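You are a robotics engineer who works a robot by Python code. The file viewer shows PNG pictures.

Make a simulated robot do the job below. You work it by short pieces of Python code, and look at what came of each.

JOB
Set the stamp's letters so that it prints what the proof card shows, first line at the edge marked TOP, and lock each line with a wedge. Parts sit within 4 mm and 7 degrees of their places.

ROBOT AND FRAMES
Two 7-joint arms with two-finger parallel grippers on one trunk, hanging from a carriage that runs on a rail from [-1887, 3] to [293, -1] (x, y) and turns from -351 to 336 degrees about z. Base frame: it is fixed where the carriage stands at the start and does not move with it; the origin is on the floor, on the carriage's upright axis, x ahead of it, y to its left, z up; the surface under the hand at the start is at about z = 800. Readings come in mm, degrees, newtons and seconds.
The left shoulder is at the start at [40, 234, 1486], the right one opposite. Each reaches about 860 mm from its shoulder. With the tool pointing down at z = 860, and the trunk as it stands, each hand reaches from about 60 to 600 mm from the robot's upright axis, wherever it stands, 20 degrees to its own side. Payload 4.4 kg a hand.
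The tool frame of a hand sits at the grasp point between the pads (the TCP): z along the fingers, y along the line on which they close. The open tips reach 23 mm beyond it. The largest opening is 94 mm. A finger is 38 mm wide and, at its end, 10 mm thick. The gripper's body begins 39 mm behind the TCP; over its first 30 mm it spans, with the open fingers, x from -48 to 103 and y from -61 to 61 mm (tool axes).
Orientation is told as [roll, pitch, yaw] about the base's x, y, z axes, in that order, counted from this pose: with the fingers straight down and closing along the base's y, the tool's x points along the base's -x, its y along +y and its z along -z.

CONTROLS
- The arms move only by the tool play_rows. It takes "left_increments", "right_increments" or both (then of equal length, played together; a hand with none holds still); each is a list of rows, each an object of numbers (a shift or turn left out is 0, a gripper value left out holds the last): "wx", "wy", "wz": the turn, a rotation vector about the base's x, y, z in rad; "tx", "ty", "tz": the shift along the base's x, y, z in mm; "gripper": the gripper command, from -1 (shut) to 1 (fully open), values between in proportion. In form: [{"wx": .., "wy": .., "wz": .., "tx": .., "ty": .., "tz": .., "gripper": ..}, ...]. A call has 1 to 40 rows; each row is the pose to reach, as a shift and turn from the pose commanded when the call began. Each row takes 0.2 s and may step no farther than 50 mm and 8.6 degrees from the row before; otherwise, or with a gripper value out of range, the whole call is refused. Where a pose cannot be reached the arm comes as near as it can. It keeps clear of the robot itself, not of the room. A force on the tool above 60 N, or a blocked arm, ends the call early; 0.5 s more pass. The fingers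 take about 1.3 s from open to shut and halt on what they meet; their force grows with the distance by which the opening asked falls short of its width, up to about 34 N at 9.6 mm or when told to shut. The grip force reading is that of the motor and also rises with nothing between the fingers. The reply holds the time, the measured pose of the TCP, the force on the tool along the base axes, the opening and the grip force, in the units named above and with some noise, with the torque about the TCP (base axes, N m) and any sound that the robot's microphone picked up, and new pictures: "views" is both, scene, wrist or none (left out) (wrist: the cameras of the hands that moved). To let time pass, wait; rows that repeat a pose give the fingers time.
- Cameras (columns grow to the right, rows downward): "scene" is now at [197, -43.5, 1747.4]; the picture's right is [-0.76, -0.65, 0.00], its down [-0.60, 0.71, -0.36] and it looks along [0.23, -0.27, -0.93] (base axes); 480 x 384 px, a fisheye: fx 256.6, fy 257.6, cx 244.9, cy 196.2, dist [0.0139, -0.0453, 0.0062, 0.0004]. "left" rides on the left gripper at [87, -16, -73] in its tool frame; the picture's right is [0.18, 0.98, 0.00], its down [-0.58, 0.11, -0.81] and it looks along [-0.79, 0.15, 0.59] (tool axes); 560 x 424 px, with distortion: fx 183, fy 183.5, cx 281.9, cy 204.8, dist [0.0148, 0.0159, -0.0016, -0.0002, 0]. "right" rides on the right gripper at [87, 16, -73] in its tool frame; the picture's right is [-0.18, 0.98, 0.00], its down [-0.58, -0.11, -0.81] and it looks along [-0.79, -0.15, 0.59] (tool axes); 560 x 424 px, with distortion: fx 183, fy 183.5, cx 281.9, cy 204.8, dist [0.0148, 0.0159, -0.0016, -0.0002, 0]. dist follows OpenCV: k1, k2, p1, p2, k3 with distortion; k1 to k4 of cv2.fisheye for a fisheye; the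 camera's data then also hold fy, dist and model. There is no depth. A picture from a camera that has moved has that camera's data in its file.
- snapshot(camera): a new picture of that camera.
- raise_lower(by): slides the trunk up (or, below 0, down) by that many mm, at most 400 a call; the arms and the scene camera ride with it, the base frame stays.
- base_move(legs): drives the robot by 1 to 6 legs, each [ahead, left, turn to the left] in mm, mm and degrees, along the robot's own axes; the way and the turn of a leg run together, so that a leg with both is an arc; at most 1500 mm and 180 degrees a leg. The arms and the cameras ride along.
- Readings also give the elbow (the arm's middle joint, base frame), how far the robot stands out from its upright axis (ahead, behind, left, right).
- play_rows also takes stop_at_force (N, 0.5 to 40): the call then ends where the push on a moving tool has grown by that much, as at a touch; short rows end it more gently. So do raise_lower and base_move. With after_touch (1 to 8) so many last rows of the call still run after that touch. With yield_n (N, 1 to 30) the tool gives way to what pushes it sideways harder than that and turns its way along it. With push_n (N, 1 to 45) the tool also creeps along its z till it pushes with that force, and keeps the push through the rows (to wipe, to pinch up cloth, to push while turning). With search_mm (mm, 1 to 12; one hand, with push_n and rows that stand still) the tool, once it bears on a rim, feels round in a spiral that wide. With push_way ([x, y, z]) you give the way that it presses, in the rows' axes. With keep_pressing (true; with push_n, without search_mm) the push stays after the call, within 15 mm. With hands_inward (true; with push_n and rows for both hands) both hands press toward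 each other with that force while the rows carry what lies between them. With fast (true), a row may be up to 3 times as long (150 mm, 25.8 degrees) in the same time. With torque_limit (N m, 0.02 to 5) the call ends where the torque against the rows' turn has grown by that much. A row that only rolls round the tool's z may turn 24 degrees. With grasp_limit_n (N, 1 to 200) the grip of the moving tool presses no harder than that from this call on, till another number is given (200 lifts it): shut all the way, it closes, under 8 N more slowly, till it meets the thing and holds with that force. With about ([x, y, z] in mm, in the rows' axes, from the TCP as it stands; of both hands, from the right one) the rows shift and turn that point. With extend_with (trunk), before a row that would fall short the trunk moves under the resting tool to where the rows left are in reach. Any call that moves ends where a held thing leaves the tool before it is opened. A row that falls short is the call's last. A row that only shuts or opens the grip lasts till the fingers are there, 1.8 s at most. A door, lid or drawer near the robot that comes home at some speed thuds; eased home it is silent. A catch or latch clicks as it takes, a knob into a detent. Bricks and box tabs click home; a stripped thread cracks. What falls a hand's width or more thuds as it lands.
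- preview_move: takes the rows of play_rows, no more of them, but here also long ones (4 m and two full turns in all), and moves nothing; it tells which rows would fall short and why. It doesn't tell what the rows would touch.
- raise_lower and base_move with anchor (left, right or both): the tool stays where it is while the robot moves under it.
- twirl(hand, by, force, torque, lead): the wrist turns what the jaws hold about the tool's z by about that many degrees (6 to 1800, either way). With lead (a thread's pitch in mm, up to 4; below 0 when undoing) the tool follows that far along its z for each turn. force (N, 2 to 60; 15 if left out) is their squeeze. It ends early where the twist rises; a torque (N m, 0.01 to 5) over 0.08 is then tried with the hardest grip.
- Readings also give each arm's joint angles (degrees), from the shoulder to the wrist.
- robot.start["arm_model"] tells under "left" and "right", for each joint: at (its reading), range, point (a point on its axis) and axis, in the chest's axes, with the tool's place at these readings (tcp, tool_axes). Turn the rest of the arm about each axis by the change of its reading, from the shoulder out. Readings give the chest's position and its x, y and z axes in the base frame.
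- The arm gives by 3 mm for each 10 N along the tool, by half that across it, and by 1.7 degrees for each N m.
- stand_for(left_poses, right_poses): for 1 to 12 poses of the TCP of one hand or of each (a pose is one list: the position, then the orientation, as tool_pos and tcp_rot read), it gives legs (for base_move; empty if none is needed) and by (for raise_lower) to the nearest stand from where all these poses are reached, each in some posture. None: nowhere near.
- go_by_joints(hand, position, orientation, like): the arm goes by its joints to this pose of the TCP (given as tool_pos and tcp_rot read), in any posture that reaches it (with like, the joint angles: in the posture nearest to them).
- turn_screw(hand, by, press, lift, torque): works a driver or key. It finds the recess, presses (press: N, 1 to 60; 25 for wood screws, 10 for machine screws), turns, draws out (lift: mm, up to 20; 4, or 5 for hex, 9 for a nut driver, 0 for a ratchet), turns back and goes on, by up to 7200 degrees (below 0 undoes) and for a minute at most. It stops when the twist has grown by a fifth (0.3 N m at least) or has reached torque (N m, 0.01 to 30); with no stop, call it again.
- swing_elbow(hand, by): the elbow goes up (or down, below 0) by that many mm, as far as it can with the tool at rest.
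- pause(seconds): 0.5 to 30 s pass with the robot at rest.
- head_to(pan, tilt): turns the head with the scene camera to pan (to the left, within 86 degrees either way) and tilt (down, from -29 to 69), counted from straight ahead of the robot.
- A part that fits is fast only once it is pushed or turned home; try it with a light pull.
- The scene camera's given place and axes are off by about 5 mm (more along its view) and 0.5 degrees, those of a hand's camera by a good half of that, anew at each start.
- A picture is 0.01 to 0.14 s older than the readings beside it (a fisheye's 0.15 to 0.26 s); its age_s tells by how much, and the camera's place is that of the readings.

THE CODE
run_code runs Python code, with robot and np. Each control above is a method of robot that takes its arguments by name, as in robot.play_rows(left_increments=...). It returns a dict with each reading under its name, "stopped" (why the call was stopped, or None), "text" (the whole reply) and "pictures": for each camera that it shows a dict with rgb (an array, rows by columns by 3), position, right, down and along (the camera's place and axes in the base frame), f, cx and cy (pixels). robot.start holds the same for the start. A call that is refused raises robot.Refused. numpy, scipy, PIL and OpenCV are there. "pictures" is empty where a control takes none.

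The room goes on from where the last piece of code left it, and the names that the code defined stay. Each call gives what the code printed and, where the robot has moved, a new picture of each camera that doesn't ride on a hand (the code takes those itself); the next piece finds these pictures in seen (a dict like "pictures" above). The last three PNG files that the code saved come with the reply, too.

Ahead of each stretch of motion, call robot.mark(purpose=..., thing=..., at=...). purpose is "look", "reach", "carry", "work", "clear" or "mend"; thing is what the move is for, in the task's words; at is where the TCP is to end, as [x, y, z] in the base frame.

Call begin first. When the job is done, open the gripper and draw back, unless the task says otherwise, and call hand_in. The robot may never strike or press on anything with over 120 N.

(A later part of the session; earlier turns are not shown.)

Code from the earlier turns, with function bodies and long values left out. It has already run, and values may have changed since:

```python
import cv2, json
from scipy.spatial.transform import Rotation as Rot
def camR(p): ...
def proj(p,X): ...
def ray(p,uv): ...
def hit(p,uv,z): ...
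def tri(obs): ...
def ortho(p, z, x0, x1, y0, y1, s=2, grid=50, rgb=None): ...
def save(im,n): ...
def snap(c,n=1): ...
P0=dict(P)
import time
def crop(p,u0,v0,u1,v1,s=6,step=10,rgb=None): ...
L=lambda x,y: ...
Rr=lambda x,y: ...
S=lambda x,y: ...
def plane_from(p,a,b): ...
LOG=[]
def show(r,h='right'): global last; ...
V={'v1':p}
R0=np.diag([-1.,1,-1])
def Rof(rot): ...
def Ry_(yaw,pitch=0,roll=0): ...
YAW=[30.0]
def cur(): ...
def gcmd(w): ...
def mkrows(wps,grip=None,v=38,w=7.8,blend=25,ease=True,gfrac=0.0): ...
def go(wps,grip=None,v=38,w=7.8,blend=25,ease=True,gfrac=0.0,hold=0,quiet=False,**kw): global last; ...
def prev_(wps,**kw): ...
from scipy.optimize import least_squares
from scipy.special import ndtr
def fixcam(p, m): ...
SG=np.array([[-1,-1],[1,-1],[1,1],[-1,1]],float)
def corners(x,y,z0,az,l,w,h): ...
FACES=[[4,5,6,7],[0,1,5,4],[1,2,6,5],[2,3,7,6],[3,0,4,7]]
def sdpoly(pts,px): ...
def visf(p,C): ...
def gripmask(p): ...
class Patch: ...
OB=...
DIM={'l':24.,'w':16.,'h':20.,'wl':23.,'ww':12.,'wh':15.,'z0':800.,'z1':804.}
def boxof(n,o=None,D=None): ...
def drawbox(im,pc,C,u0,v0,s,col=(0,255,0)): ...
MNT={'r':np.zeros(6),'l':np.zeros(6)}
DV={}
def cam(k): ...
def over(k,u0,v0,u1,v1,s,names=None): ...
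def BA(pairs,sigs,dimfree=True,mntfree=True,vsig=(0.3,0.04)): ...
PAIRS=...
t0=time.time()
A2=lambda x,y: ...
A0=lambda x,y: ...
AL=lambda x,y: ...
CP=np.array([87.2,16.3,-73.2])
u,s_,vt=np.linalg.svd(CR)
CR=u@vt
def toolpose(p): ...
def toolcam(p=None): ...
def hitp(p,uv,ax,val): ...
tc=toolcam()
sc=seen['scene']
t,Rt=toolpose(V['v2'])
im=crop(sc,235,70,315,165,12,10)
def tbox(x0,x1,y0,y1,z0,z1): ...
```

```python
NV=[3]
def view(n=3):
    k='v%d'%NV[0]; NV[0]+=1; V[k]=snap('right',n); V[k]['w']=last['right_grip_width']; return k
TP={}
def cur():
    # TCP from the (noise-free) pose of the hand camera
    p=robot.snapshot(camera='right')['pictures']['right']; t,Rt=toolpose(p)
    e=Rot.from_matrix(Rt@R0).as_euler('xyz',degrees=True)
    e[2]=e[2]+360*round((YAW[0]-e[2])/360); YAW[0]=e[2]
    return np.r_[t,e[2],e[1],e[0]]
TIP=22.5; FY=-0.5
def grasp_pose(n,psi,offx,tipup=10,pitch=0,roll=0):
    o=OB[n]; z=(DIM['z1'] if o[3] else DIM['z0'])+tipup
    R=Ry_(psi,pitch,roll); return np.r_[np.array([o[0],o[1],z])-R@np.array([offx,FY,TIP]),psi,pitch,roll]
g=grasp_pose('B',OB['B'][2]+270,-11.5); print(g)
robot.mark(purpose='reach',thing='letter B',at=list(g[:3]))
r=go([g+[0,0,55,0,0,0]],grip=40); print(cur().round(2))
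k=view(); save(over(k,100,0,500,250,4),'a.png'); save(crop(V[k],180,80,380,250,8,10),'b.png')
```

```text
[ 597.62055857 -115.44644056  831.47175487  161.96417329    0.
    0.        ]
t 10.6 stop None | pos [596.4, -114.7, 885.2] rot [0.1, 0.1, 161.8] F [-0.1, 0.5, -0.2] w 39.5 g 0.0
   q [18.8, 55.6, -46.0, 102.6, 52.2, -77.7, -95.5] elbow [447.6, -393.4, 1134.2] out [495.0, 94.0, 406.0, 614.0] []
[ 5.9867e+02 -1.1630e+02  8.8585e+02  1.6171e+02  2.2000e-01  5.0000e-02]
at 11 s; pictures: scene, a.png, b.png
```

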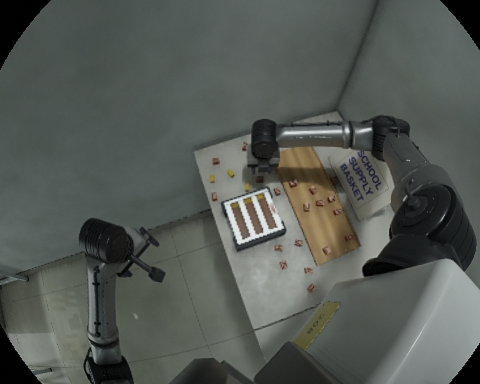

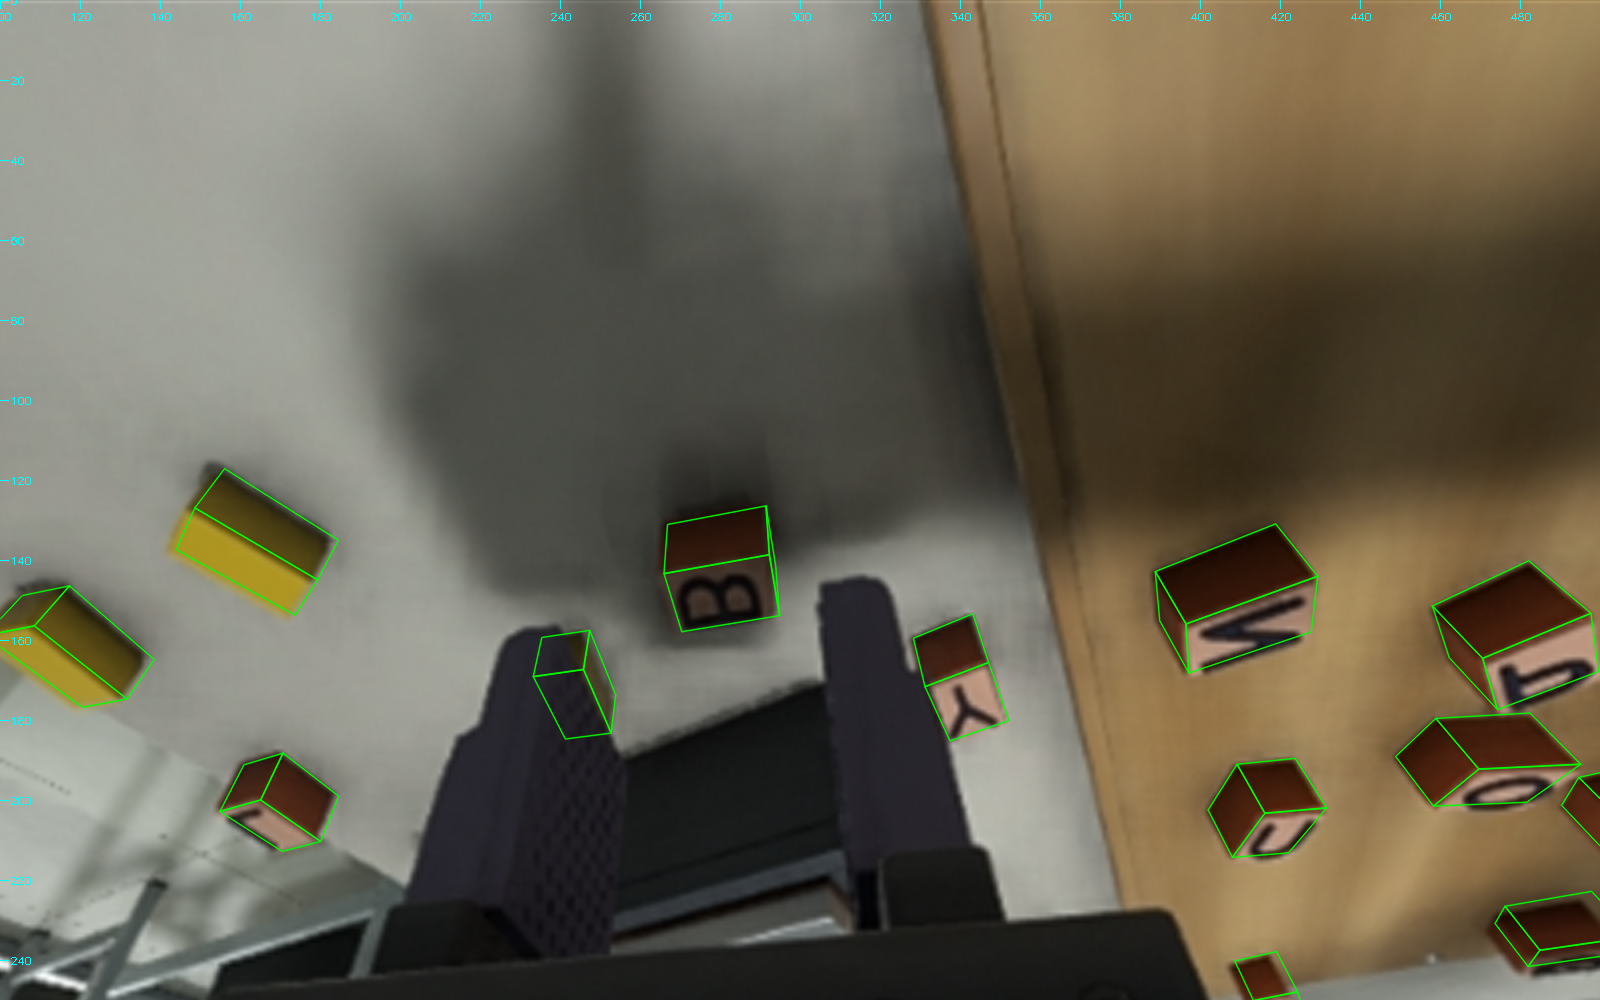

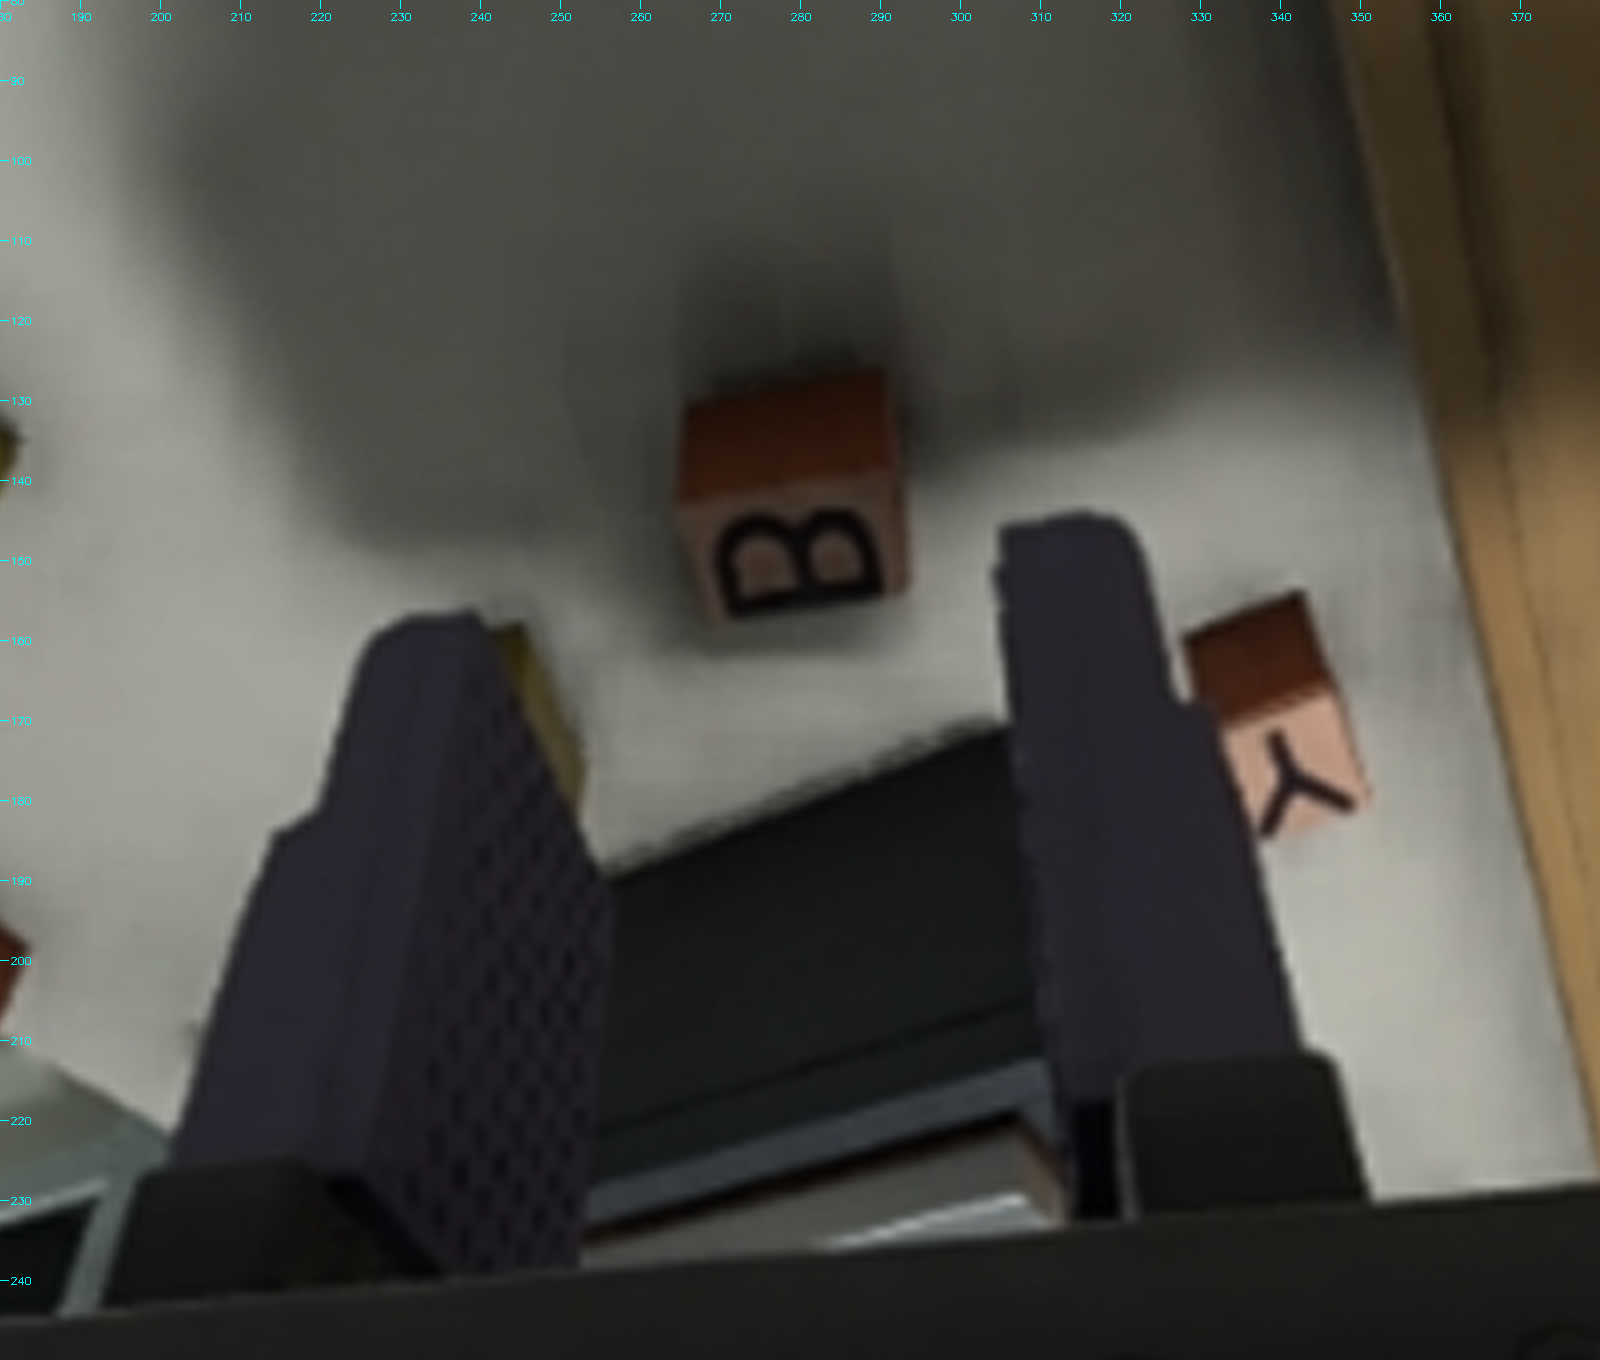

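```python
np.set_printoptions(suppress=True,linewidth=160)
PAIRS+=[(n,'v3') for n in ['B','Y','N','P1','U','O1','W2','W3','L1']]
BA(PAIRS,[0.9,0.7,0.65,0.65,0.65],vsig=(0.6,0.08))
print({k:v.round(2) for k,v in DV.items()})
for n in OB: print(n,np.round(OB[n],1))
save(over('v3',80,100,520,250,3.8),'a.png'); save(crop(V['v3'],85,100,205,225,10,10),'b.png')
tc=toolcam(); print(tc['position'])
for uv,y in [((200.3,162.6),-47.1),((224.8,197.0),-47.1),((352.2,138.3),47.1),((346,180.5),47.1),((239.5,156.3),-19.8),((256.5,191),-19.8),((304.8,145.8),19.8)]:
    print(uv,hitp(tc,uv,2,23).round(1),hitp(tc,uv,1,y).round(1))
```

```text
0.9 48 10459 [ 1.78 -2.56  0.47  0.18  0.12  0.51] [0.39 2.69 3.94 0.01 0.06 0.01] {'l': np.float64(23.27), 'w': np.float64(16.09), 'h': np.float64(19.14), 'wl': np.float64(23.69), 'ww': np.float64(13.62), 'wh': np.float64(15.61), 'z0': np.float64(798.91), 'z1': np.float64(809.24)}
0.7 48 10406 [ 1.68 -2.56  0.57  0.18  0.14  0.51] [0.4  2.81 3.98 0.02 0.08 0.02] {'l': np.float64(23.34), 'w': np.float64(16.15), 'h': np.float64(19.24), 'wl': np.float64(23.68), 'ww': np.float64(13.58), 'wh': np.float64(15.68), 'z0': np.float64(798.75), 'z1': np.float64(809.17)}
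0.65 48 10490 [ 1.64 -2.54  0.66  0.2   0.15  0.52] [ 0.34  2.98  4.08  0.06  0.1  -0.  ] {'l': np.float64(23.31), 'w': np.float64(16.15), 'h': np.float64(19.31), 'wl': np.float64(23.71), 'ww': np.float64(13.55), 'wh': np.float64(15.7), 'z0': np.float64(798.72), 'z1': np.float64(809.19)}
0.65 48 10480 [ 1.61 -2.53  0.8   0.21  0.18  0.5 ] [ 0.27  2.99  4.12  0.08  0.12 -0.02] {'l': np.float64(23.35), 'w': np.float64(16.13), 'h': np.float64(19.3), 'wl': np.float64(23.7), 'ww': np.float64(13.57), 'wh': np.float64(15.67), 'z0': np.float64(798.67), 'z1': np.float64(809.17)}
0.65 48 10466 [ 1.6  -2.5   0.91  0.22  0.19  0.5 ] [ 0.32  3.15  3.98  0.11  0.14 -0.04] {'l': np.float64(23.36), 'w': np.float64(16.16), 'h': np.float64(19.35), 'wl': np.float64(23.7), 'ww': np.float64(13.55), 'wh': np.float64(15.62), 'z0': np.float64(798.66), 'z1': np.float64(809.22)}
{'l0': array([ 0.01,  0.13,  0.16,  0.  ,  0.01, -0.  ]), 'v0': array([-0.53, -0.22, -0.26,  0.01, -0.05, -0.02]), 'v1': array([ 0.48,  0.21,  0.51, -0.01, -0.01,  0.1 ]), 'v2': array([-0.42,  0.35, -0.51,  0.06,  0.04, -0.02]), 'v3': array([ 0.52, -0.44,  0.3 , -0.06,  0.02, -0.04])}
B [ 586.9 -111.1 -108.4    0. ]
Y [ 525.5 -150.6  179.6    0. ]
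N [ 528.9 -209.9   89.6    1. ]
P1 [ 483.8 -265.5  196.6    1. ]
U [ 436.1 -218.3  -20.2    1. ]
O1 [ 432.3 -269.3   63.6    1. ]
F [ 431.3 -314.7  -90.3    1. ]
R [ 383.4 -314.1  -90.3    1. ]
G [ 292 -315   90    1]
L2 [ 283 -223    7    1]
S3 [ 494.6 -359.4    1.7    0. ]
L1 [581.1  55.9 171.3   0. ]
S1 [708.   11.8  86.7   0. ]
E [ 727.5 -106.9  -28.     0. ]
P2 [ 693.  -161.7   80.9    0. ]
S2 [ 740.5 -182.    69.9    0. ]
C [ 720.  -237.2  -19.1    0. ]
W1 [573.5 -57.5 -19.1   0. ]
W2 [641.7 -22.3  16.1   0. ]
W3 [645.2  45.4 -15.5   0. ]
[ 87.64063813  18.00629173 -70.64988094]
(200.3, 162.6) [[ 18.9 -48.2  23. ]] [[ 20.  -47.1  21.5]]
(224.8, 197.0) [[-17.2 -48.   23. ]] [[-15.8 -47.1  21.7]]
(352.2, 138.3) [[18.3 47.  23. ]] [[18.2 47.1 23.2]]
(346, 180.5) [[-16.8  46.8  23. ]] [[-18.1  47.1  24.1]]
(239.5, 156.3) [[ 18.9 -21.4  23. ]] [[ 21.7 -19.8  19.2]]
(256.5, 191) [[-15.1 -20.8  23. ]] [[-12.6 -19.8  20.7]]
(304.8, 145.8) [[18.7 19.8 23. ]] [[17.1 19.8 25.1]]
at 11 s; pictures: a.png, b.png
```

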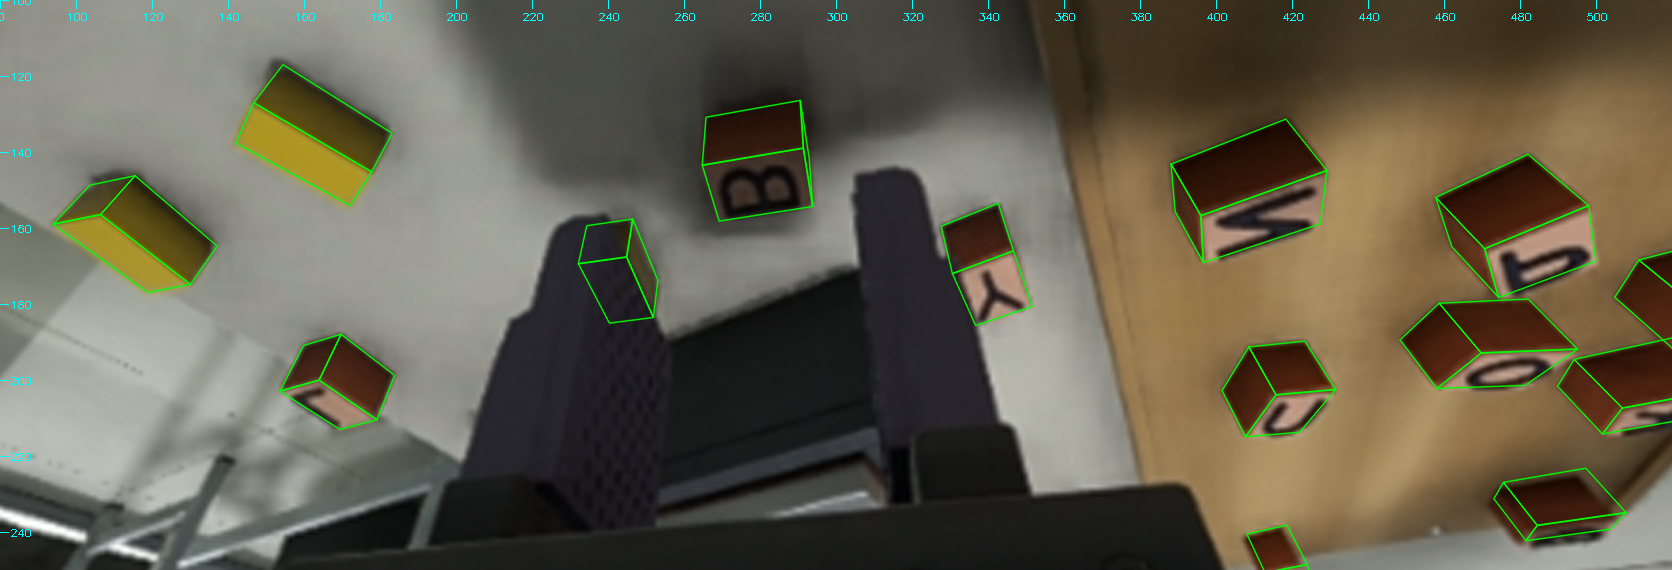

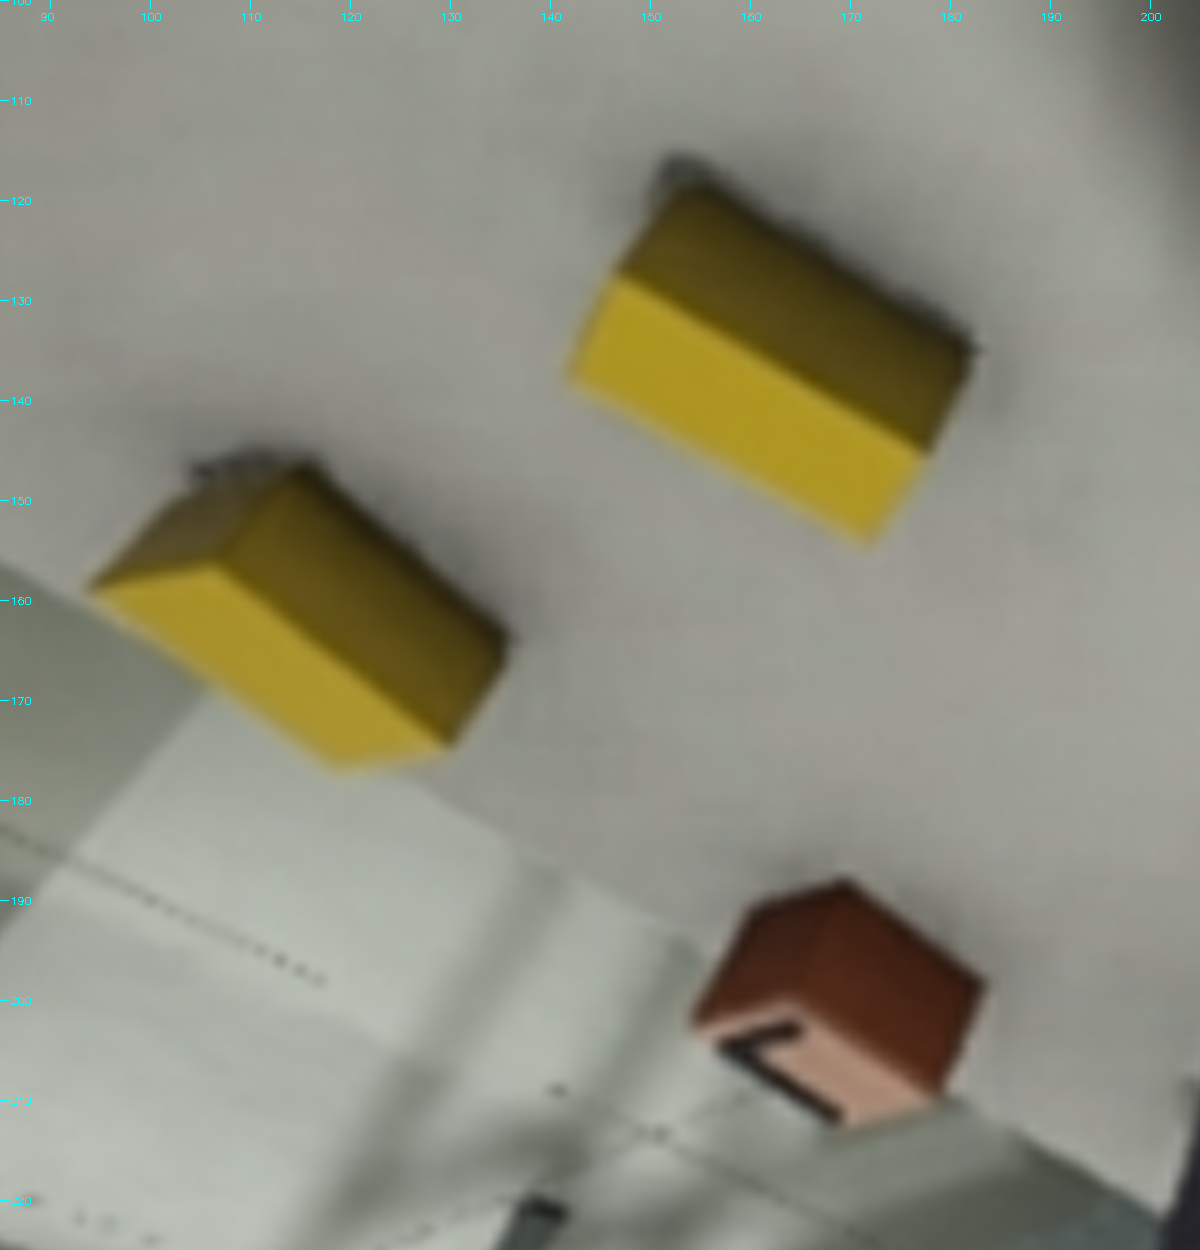

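```python
def cur():
    p=robot.snapshot(camera='right')['pictures']['right']; k='v%d'%(NV[0]-1)
    if np.abs(V[k]['position']-p['position']).max()<0.02 and k in DV:
        q=fixcam(p,DV[k]); p=q
    t,Rt=toolpose(p)
    e=Rot.from_matrix(Rt@R0).as_euler('xyz',degrees=True)
    e[2]=e[2]+360*round((YAW[0]-e[2])/360); YAW[0]=e[2]
    return np.r_[t,e[2],e[1],e[0]]
def play(rows,yaw=None,quiet=False,**kw):
    global last
    assert len(rows)<=40,len(rows)
    r=robot.play_rows(right_increments=rows,**kw); last=r; LOG.append(r['text'])
    if yaw is not None and r['stopped'] is None: YAW[0]=yaw
    if not quiet: show(r)
    extra=[l for l in r['text'].split('\n') if l.split(':')[0] not in robot.start and not l.startswith('right joints allow')]
    if extra: print('   NOTE',extra)
    return r
def go(wps,grip=None,v=38,w=7.8,blend=25,ease=True,gfrac=0.0,hold=0,then=None,**kw):
    rows,Q=mkrows(wps,grip,v,w,blend,ease,gfrac); rows+= [dict(rows[-1])]*hold
    if then is not None: rows.append(dict(rows[-1],gripper=gcmd(then)))
    return play(rows,Q[-1][3],**kw)
g=grasp_pose('B',OB['B'][2]+270,-11.5); print(g,cur())
r=go([g],v=22,then=17); print(cur().round(2))
k=view(); save(over(k,200,100,360,250,9,['B']),'a.png')
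```

```text
[ 597.62518756 -115.20064572  831.16210152  161.55004708    0.            0.        ] [ 598.35122874 -116.77856903  885.40855512  161.7519781     0.16568626    0.02125521]
t 12.4 stop None | pos [598.2, -111.9, 831.2] rot [0.1, -0.1, 161.8] F [0.2, -0.2, -0.1] w 22.9 g 20.9
   q [17.8, 51.1, -48.2, 94.2, 49.3, -72.4, -98.4] elbow [442.8, -374.5, 1111.8] out [495.0, 94.0, 406.0, 594.0] []
[ 598.01 -115.19  831.15  161.78   -0.11    0.07]
at 12 s; pictures: scene, a.png
```

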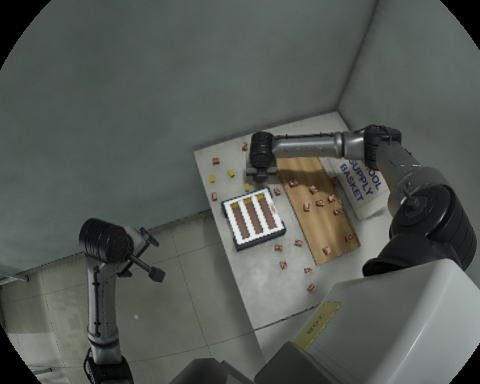

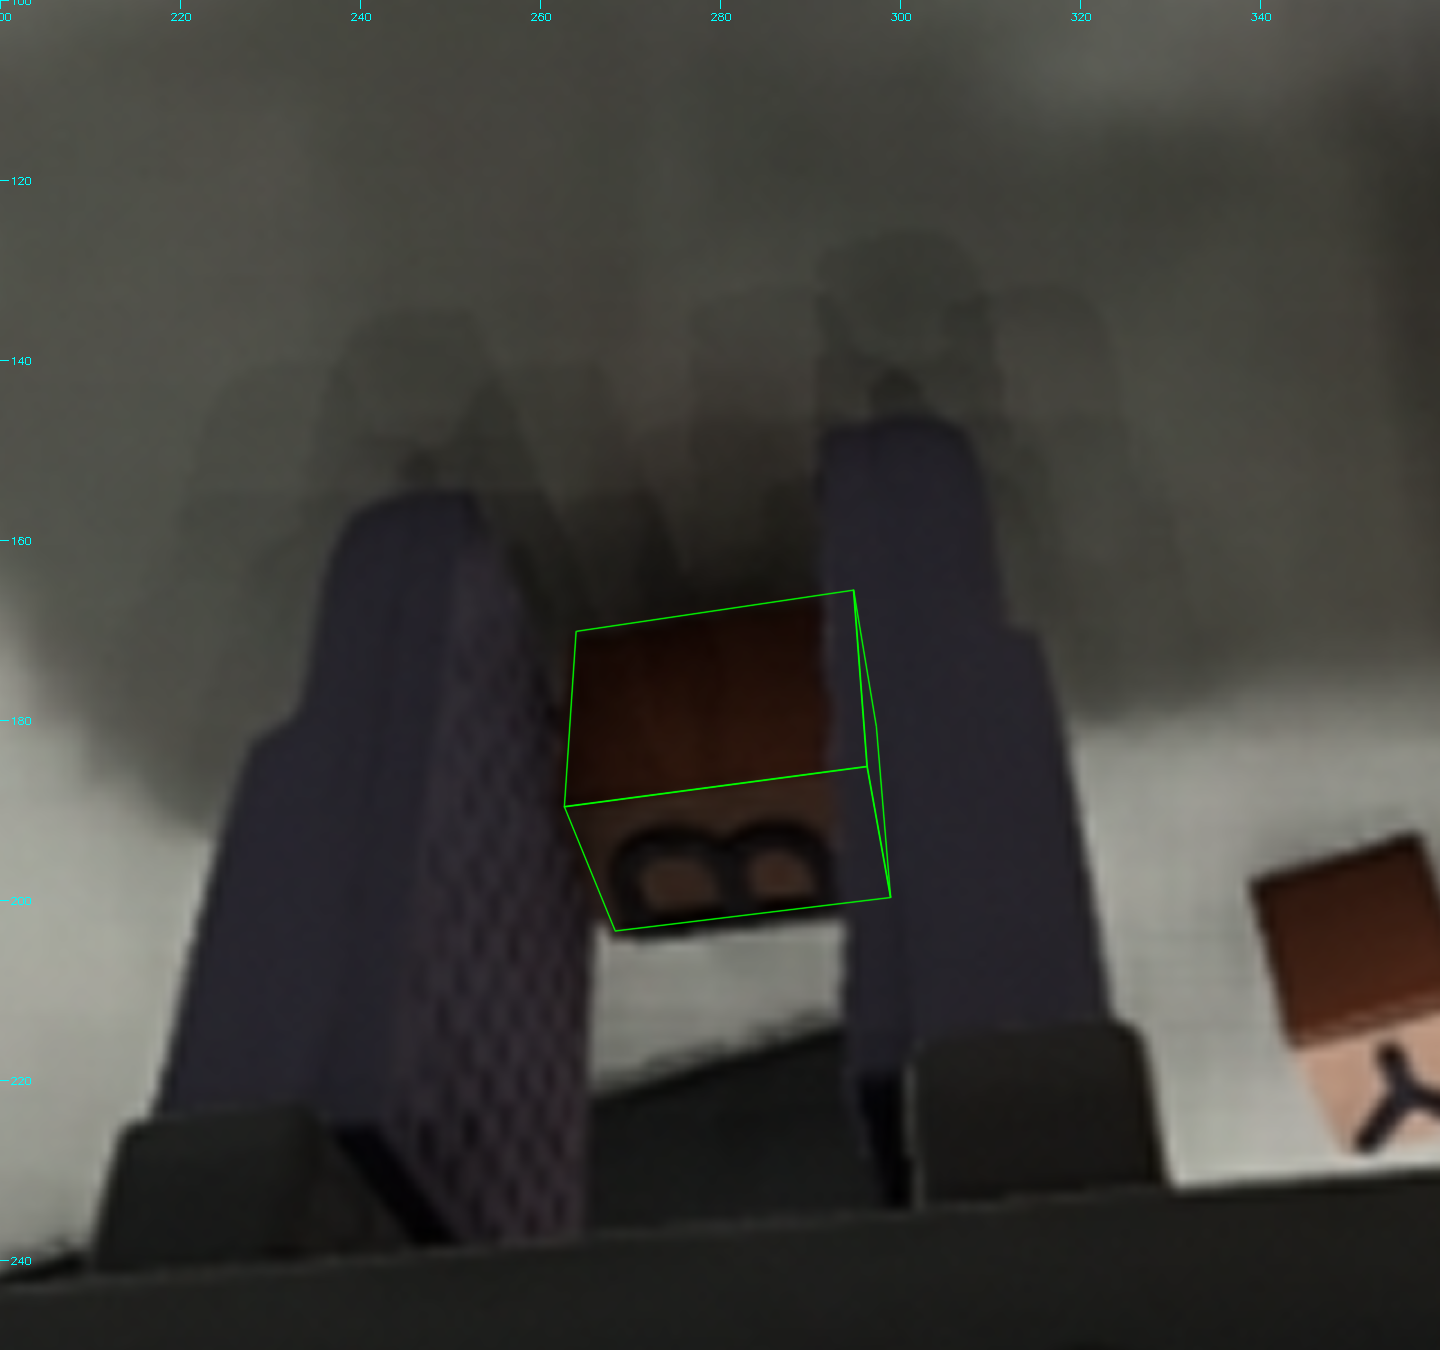

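```python
c=cur()
robot.mark(purpose='carry',thing='letter B',at=[420,7,896])
r=go([c+[0,0,105,0,0,0],[421,7,930,180]],blend=45); print(cur().round(2))
k=view(); save(over(k,60,0,520,260,3.6),'a.png'); save(crop(V[k],170,60,400,250,7,10),'b.png'); save(ortho(cam(k),869.5,370,550,-130,50,7,10),'c.png')
```

```text
t 15.0 stop None | pos [418.8, 11.0, 929.2] rot [-0.2, -0.1, 180.0] F [-0.2, 0.5, -0.4] w 23.1 g 18.7
   q [20.9, 40.9, -58.9, 125.7, 39.0, -97.6, -83.5] elbow [436.3, -322.1, 1072.2] out [495.0, 94.0, 406.0, 539.0] []
[418.2    8.5  931.03 179.9   -0.1   -0.27]
at 15 s; pictures: scene, a.png, b.png, c.png
```

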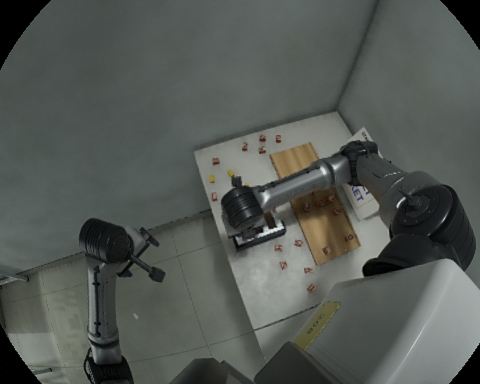

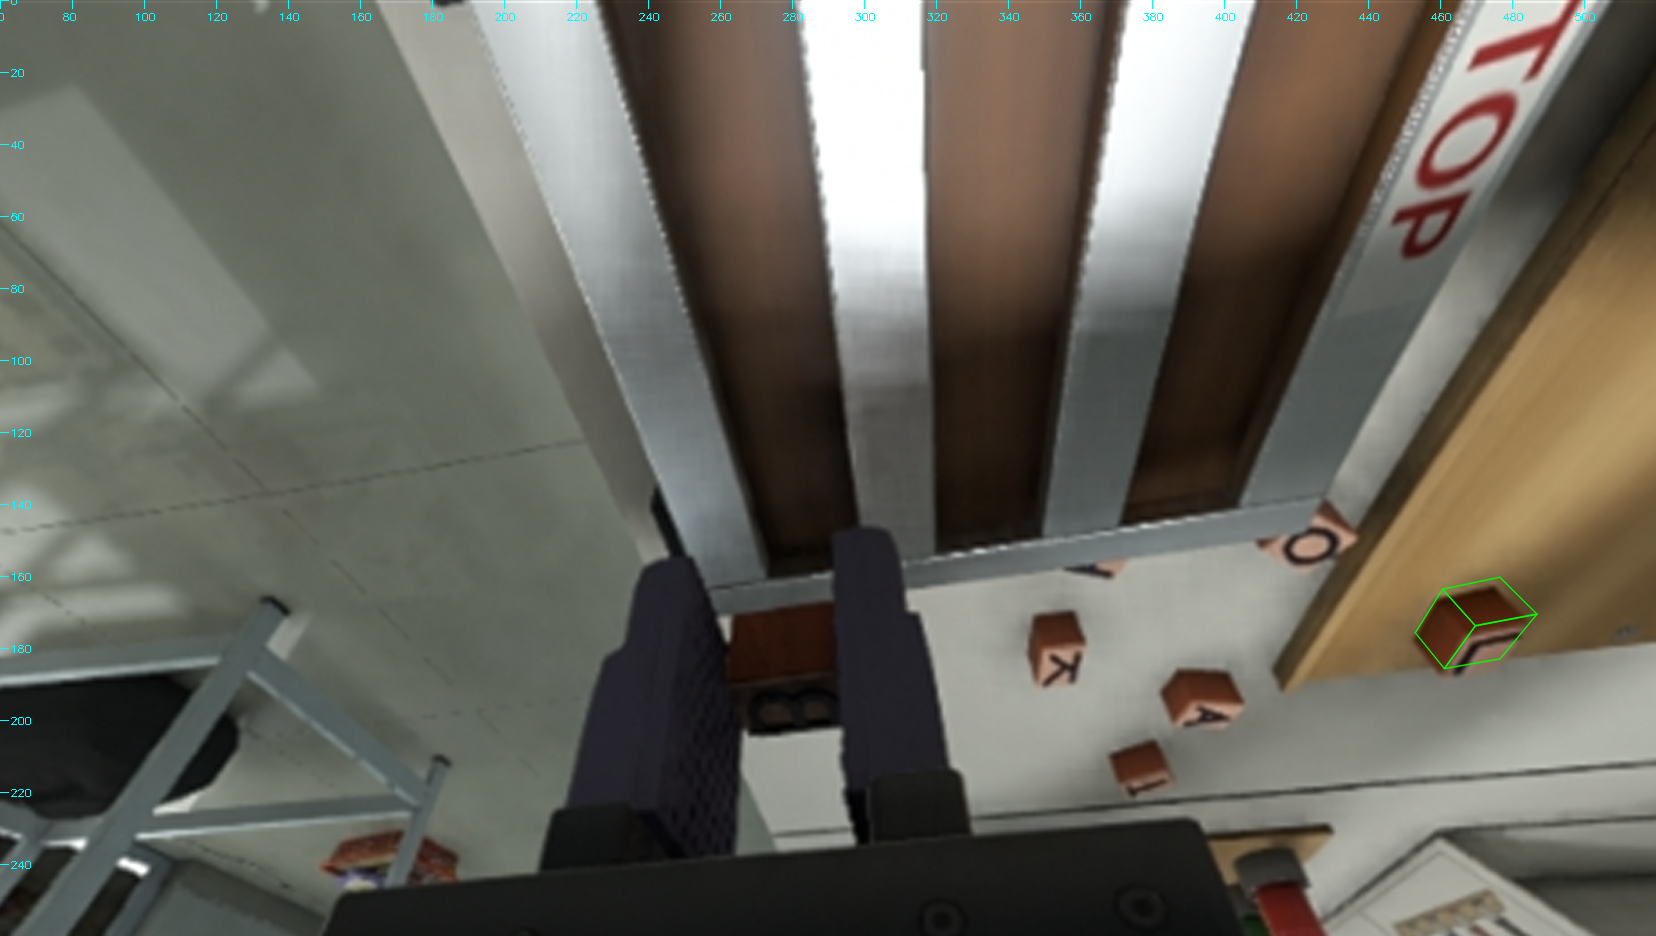

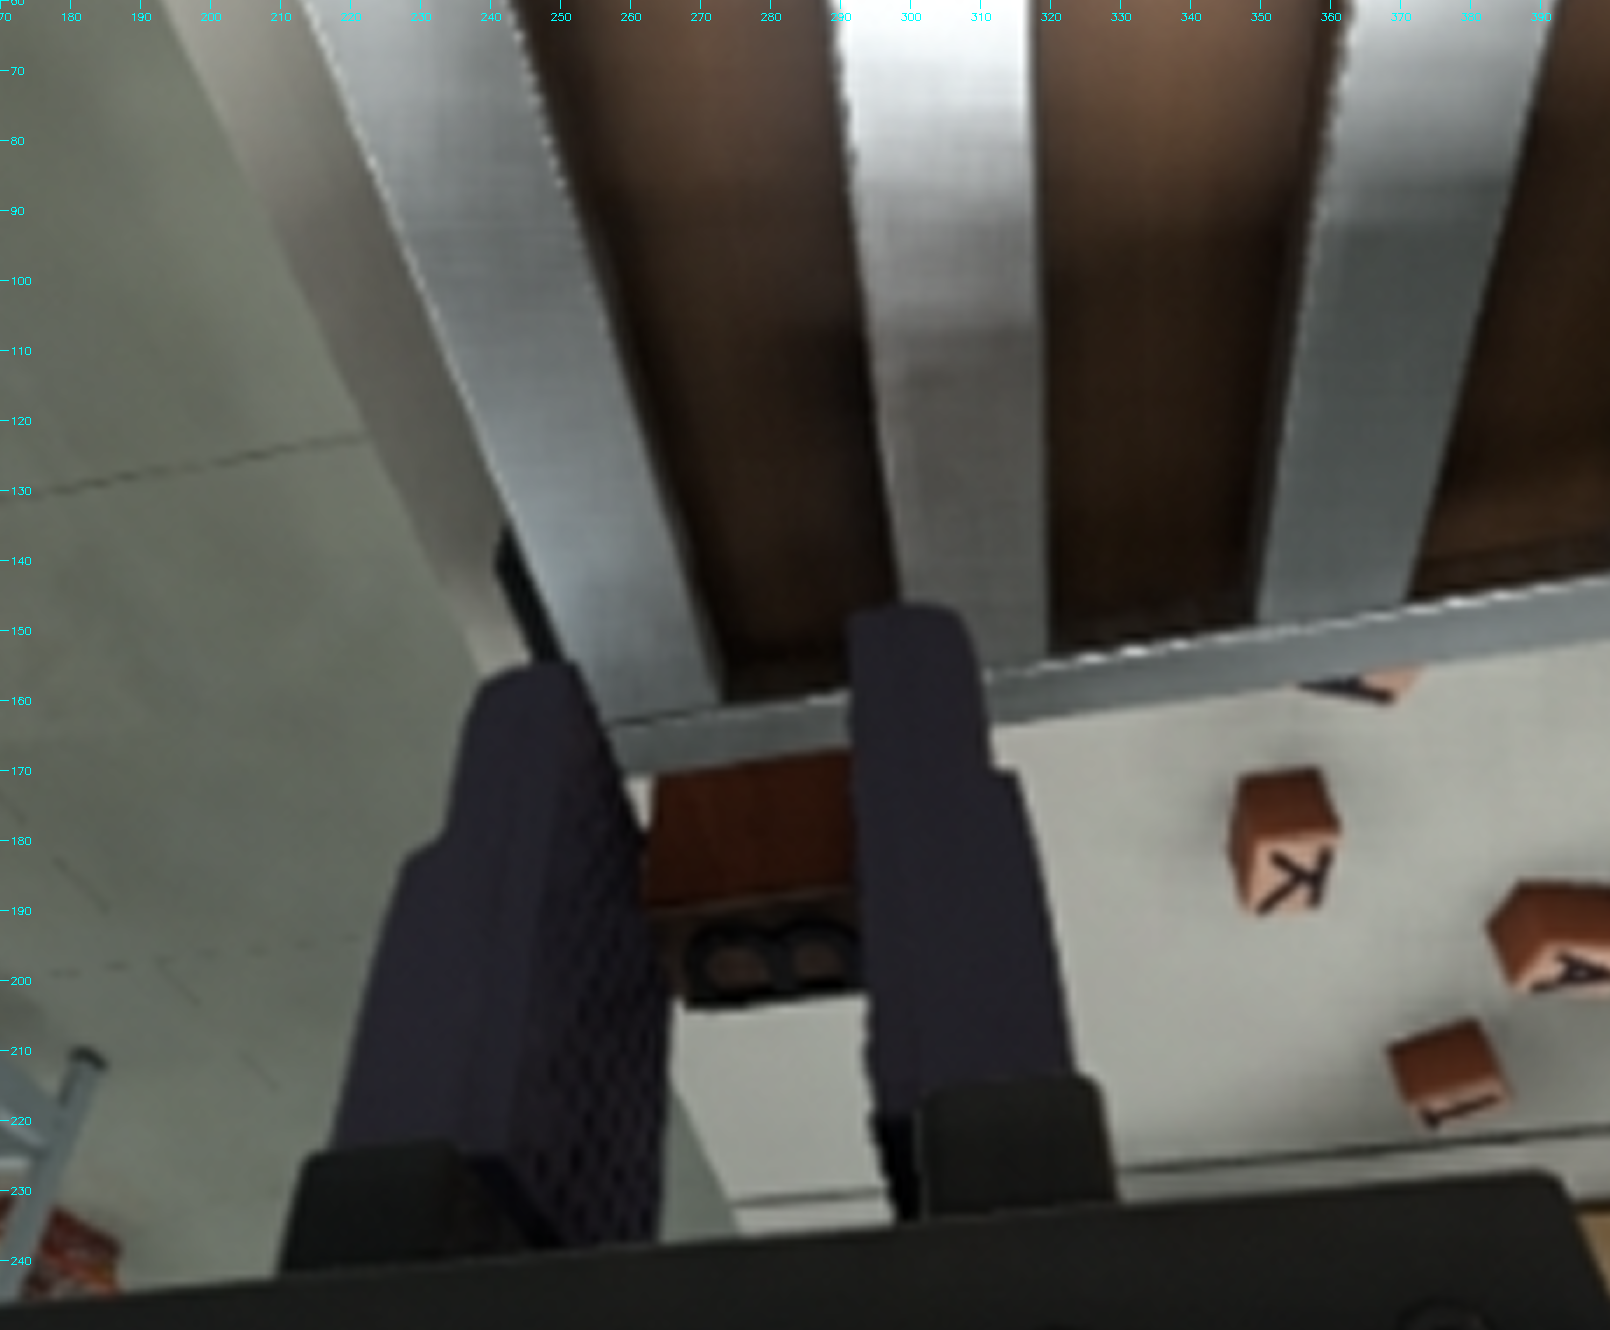

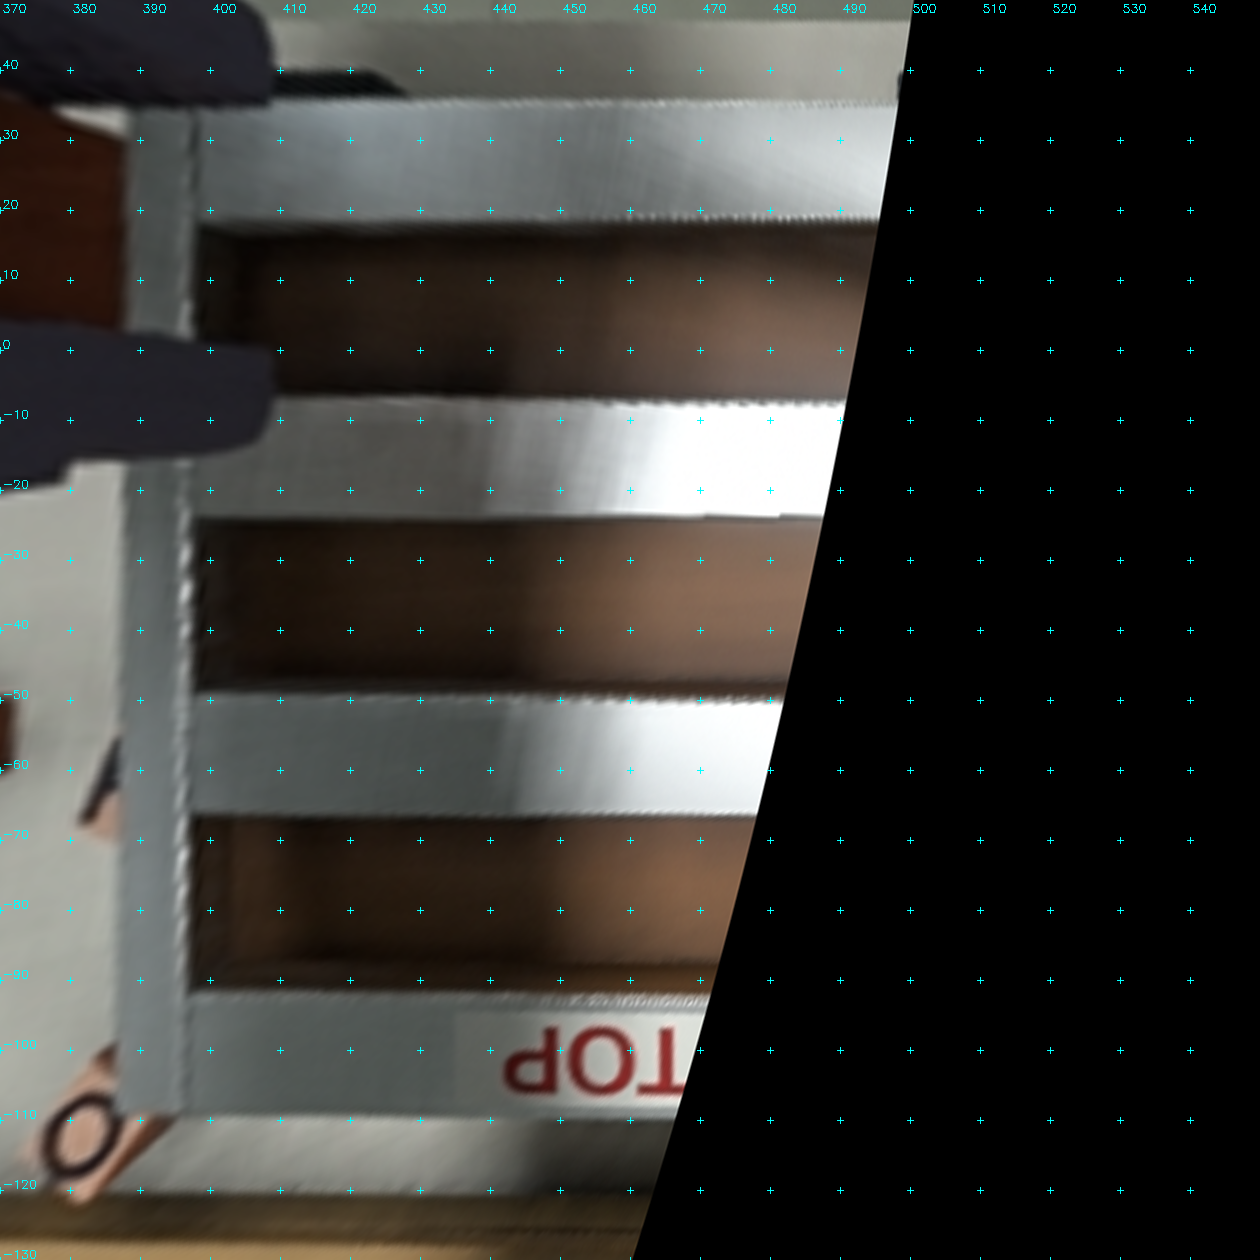

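```python
from scipy.ndimage import map_coordinates
ST=dict(x0=397.3,y0=-36.6,th=-0.2,zt=869.5,p=42.7,cw=25.4,L=119.,yl=15.,dep=6.5)
def s2w(P,S=None):
    S=ST if S is None else S; P=np.asarray(P,float); c,s=np.cos(np.radians(S['th'])),np.sin(np.radians(S['th']))
    return np.stack([S['x0']+c*P[...,0]-s*P[...,1],S['y0']+s*P[...,0]+c*P[...,1],S['zt']+P[...,2]],-1)
def w2s(P):
    c,s=np.cos(np.radians(ST['th'])),np.sin(np.radians(ST['th'])); d=np.asarray(P,float)-[ST['x0'],ST['y0'],ST['zt']]
    return np.stack([c*d[...,0]+s*d[...,1],-s*d[...,0]+c*d[...,1],d[...,2]],-1)
def edgepts(S):
    P=[];N=[];T=[]
    for r in (-1,0,1):
        for sg in (-1,1):
            for f in np.linspace(0.03,0.97,32): P.append([f*S['L'],r*S['p']+sg*S['cw']/2,0]);N.append([0,sg,0]);T.append(0)
        for f in np.linspace(-0.4,0.4,9):
            P.append([0,r*S['p']+f*S['cw'],0]);N.append([-1,0,0]);T.append(1)
            P.append([S['L'],r*S['p']+f*S['cw'],0]);N.append([1,0,0]);T.append(2)
            P.append([S['L']-S['yl'],r*S['p']+f*S['cw'],-S['dep']]);N.append([1,0,0]);T.append(3)
    P=np.array(P);N=np.array(N,float); return s2w(P,S),s2w(P+N*0.5,S),np.array(T),s2w(P+np.cross(N,[0,0,1])*0.5,S)
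SET={}   # parts already in the stamp: name -> corners
def segbox(o,X,C):
    # does the sight line o->X pass through box C
    e=np.array([C[1]-C[0],C[3]-C[0],C[4]-C[0]]); Lb=np.linalg.norm(e,axis=1); e=e/Lb[:,None]
    a=(o-C[0])@e.T; d=(X-o)@e.T; m=1.3
    with np.errstate(divide='ignore',invalid='ignore'): t1=(-m-a)/d; t2=(Lb+m-a)/d
    lo=np.minimum(t1,t2).max(1); hi=np.maximum(t1,t2).min(1); return (lo<hi)&(hi>0)&(lo<1)
def tboxw(pc_tool,b):
    t,Rt=pc_tool; x0,x1,y0,y1,z0,z1=b
    return np.array([[x,y,z] for z in (z1,z0) for x,y in ((x0,y0),(x0,y1),(x1,y1),(x1,y0))],float)@Rt.T+t
def gripboxes(k):
    if k[0]=='l': return []
    tp=toolpose(fixcam(V[k],DV.get(k,np.zeros(6)))); w=V[k].get('w',94)/2
    bs=[(-19,19.5,w-0.5,w+10.5,-5,23),(-19,19.5,-w-11.5,-w-0.5,-5,23),(-19,19.5,w-0.5,w+15,-39,3),(-19,19.5,-w-16,-w-0.5,-39,3),(-25,25.5,-49,47,-100,-38)]
    return [tboxw(tp,b) for b in bs]
V['v2']['w']=43.6
def heldbox(k):
    h=V[k].get('held'); 
    if h is None: return []
    t,Rt=toolpose(fixcam(V[k],DV.get(k,np.zeros(6)))); return [h@Rt.T+t]
def findedges(k,rng=3.0,S=None):
    S=ST if S is None else S; pc=cam(k); P,Pn,T,Pt=edgepts(S); uv=proj(pc,P); tn=proj(pc,Pt)-uv; nn=proj(pc,Pn)-uv
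    n=np.c_[tn[:,1],-tn[:,0]]; n/=np.linalg.norm(n,axis=1,keepdims=True); n*=np.sign(np.sum(n*nn,1))[:,None]
    H,W=V[k]['rgb'].shape[:2]; ok=np.isfinite(uv).all(1)&(uv[:,0]>4)&(uv[:,0]<W-5)&(uv[:,1]>4)&(uv[:,1]<H-5)
    for C in gripboxes(k)+heldbox(k)+list(V[k].get('set',{}).values()):
        for f in (0,-3,3): ok&=~segbox(pc['position'],P+(Pn-P)*f,C)
    a=cv2.GaussianBlur(V[k]['rgb'].astype(np.float32),(0,0),0.6); ts=np.arange(-rng-1,rng+1.01,0.2); out=[]
    bl=a[...,2]; ye=a[...,1]-a[...,2]
    for i in np.where(ok)[0]:
        q=uv[i]+ts[:,None]*n[i]; pr=map_coordinates(ye if T[i]==3 else bl,[q[:,1],q[:,0]],order=3,prefilter=False)
        g=np.gradient(pr,0.2); j=5+np.argmax(g[5:-5])
        if j in (5,len(g)-6) or g[j]<(4 if T[i]==3 else 5): continue
        ww=np.clip(g[j-4:j+5]-0.6*g[j],0,None); t=(ts[j-4:j+5]*ww).sum()/ww.sum()
        out.append((i,uv[i]+t*n[i],n[i]))
    return np.array([o[0] for o in out],int),np.array([o[1] for o in out]).reshape(-1,2),np.array([o[2] for o in out]).reshape(-1,2)
def fitstamp(views,free,vs=(0.8,0.1),rngs=(4,2.5,2),verbose=True):
    for rng in rngs:
        E={k:findedges(k,rng) for k in views}; D0={k:DV.get(k,np.zeros(6)).copy() for k in views}
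        def f(x):
            S=dict(ST); S.update(dict(zip(free,x))); P=edgepts(S)[0]; r=[]
            for j,k in enumerate(views):
                d=x[len(free)+6*j:len(free)+6*j+6]; pc=fixcam(fixcam(V[k],MNT['l' if k[0]=='l' else 'r']),d); i,uv,n=E[k]
                e=np.sum((proj(pc,P[i])-uv)*n,1)/0.6; r.append(e/np.sqrt(np.sqrt(1+e*e))); r.append((d-PRI.get(k,np.zeros(6)))/np.repeat(PSG.get(k,vs),3))
            return np.concatenate(r)
        x=least_squares(f,np.r_[[ST[a] for a in free],np.concatenate([D0[k] for k in views])]).x
        ST.update(dict(zip(free,x)))
        for j,k in enumerate(views): DV[k]=x[len(free)+6*j:len(free)+6*j+6]
    if verbose:
        P,_,T,_=edgepts(ST)
        for k in views:
            i,uv,n=E[k]; e=np.sum((proj(cam(k),P[i])-uv)*n,1); print(k,'n',np.bincount(T[i],minlength=4),'mad',np.median(np.abs(e)).round(2),'DV',DV[k].round(2))
        if free: print({a:round(float(b),2) for a,b in ST.items()})
PRI={k:DV[k].copy() for k in DV}; PSG={k:(0.3,0.05) for k in DV}
def drawstamp(im,pc,u0,v0,s):
    for r in (-1,0,1):
        y=r*ST['p'];h=ST['cw']/2
        pts=np.concatenate([np.linspace(a,b,20) for a,b in [([0,y-h,0],[ST['L'],y-h,0]),([ST['L'],y-h,0],[ST['L'],y+h,0]),([ST['L'],y+h,0],[0,y+h,0]),([0,y+h,0],[0,y-h,0])]])
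        for pp,col in ((pts,(0,255,255)),(np.linspace([ST['L']-ST['yl'],y-h,-ST['dep']],[ST['L']-ST['yl'],y+h,-ST['dep']],5),(255,0,255))):
            uv=(proj(pc,s2w(pp))-[u0,v0])*s
            for a in uv:
                if np.isfinite(a).all() and np.abs(a).max()<1e4: cv2.circle(im,(int(a[0]),int(a[1])),1,col,-1)
    return im
def heldC(offx,tipup,wedge=False,R=None):
    l,w,h=(DIM['wl'],DIM['ww'],DIM['wh']) if wedge else (DIM['l'],DIM['w'],DIM['h'])
    return tboxw((np.zeros(3),np.eye(3)),(offx-w/2,offx+w/2,FY-l/2,FY+l/2,TIP+tipup-h,TIP+tipup))
V['v5']['held']=heldC(-11.5,10)
fitstamp(['v2','l0','v5'],['x0','y0','th','zt','p','cw','L','yl','dep'])
save(drawstamp(crop(V['v5'],170,0,480,180,5,20),cam('v5'),170,0,5),'a.png'); save(drawstamp(crop(V['v2'],235,155,325,235,12,10),cam('v2'),235,155,12),'b.png'); save(drawstamp(crop(V['l0'],150,0,270,105,10,10),cam('l0'),150,0,10),'c.png')
```

```text
v2 n [149  24  15  15] mad 0.16 DV [-0.27  0.59 -0.73 -0.01  0.05 -0.01]
l0 n [147   0  27  27] mad 0.15 DV [-0.   -0.2   0.16  0.05  0.01  0.01]
v5 n [138  23   0   0] mad 0.36 DV [-1.65 -1.15 -0.84  0.01 -0.01 -0.09]
{'x0': 399.14, 'y0': -35.04, 'th': -0.11, 'zt': 869.16, 'p': 42.34, 'cw': 25.62, 'L': 117.12, 'yl': 14.7, 'dep': 7.53}
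at 15 s; pictures: a.png, b.png, c.png
```

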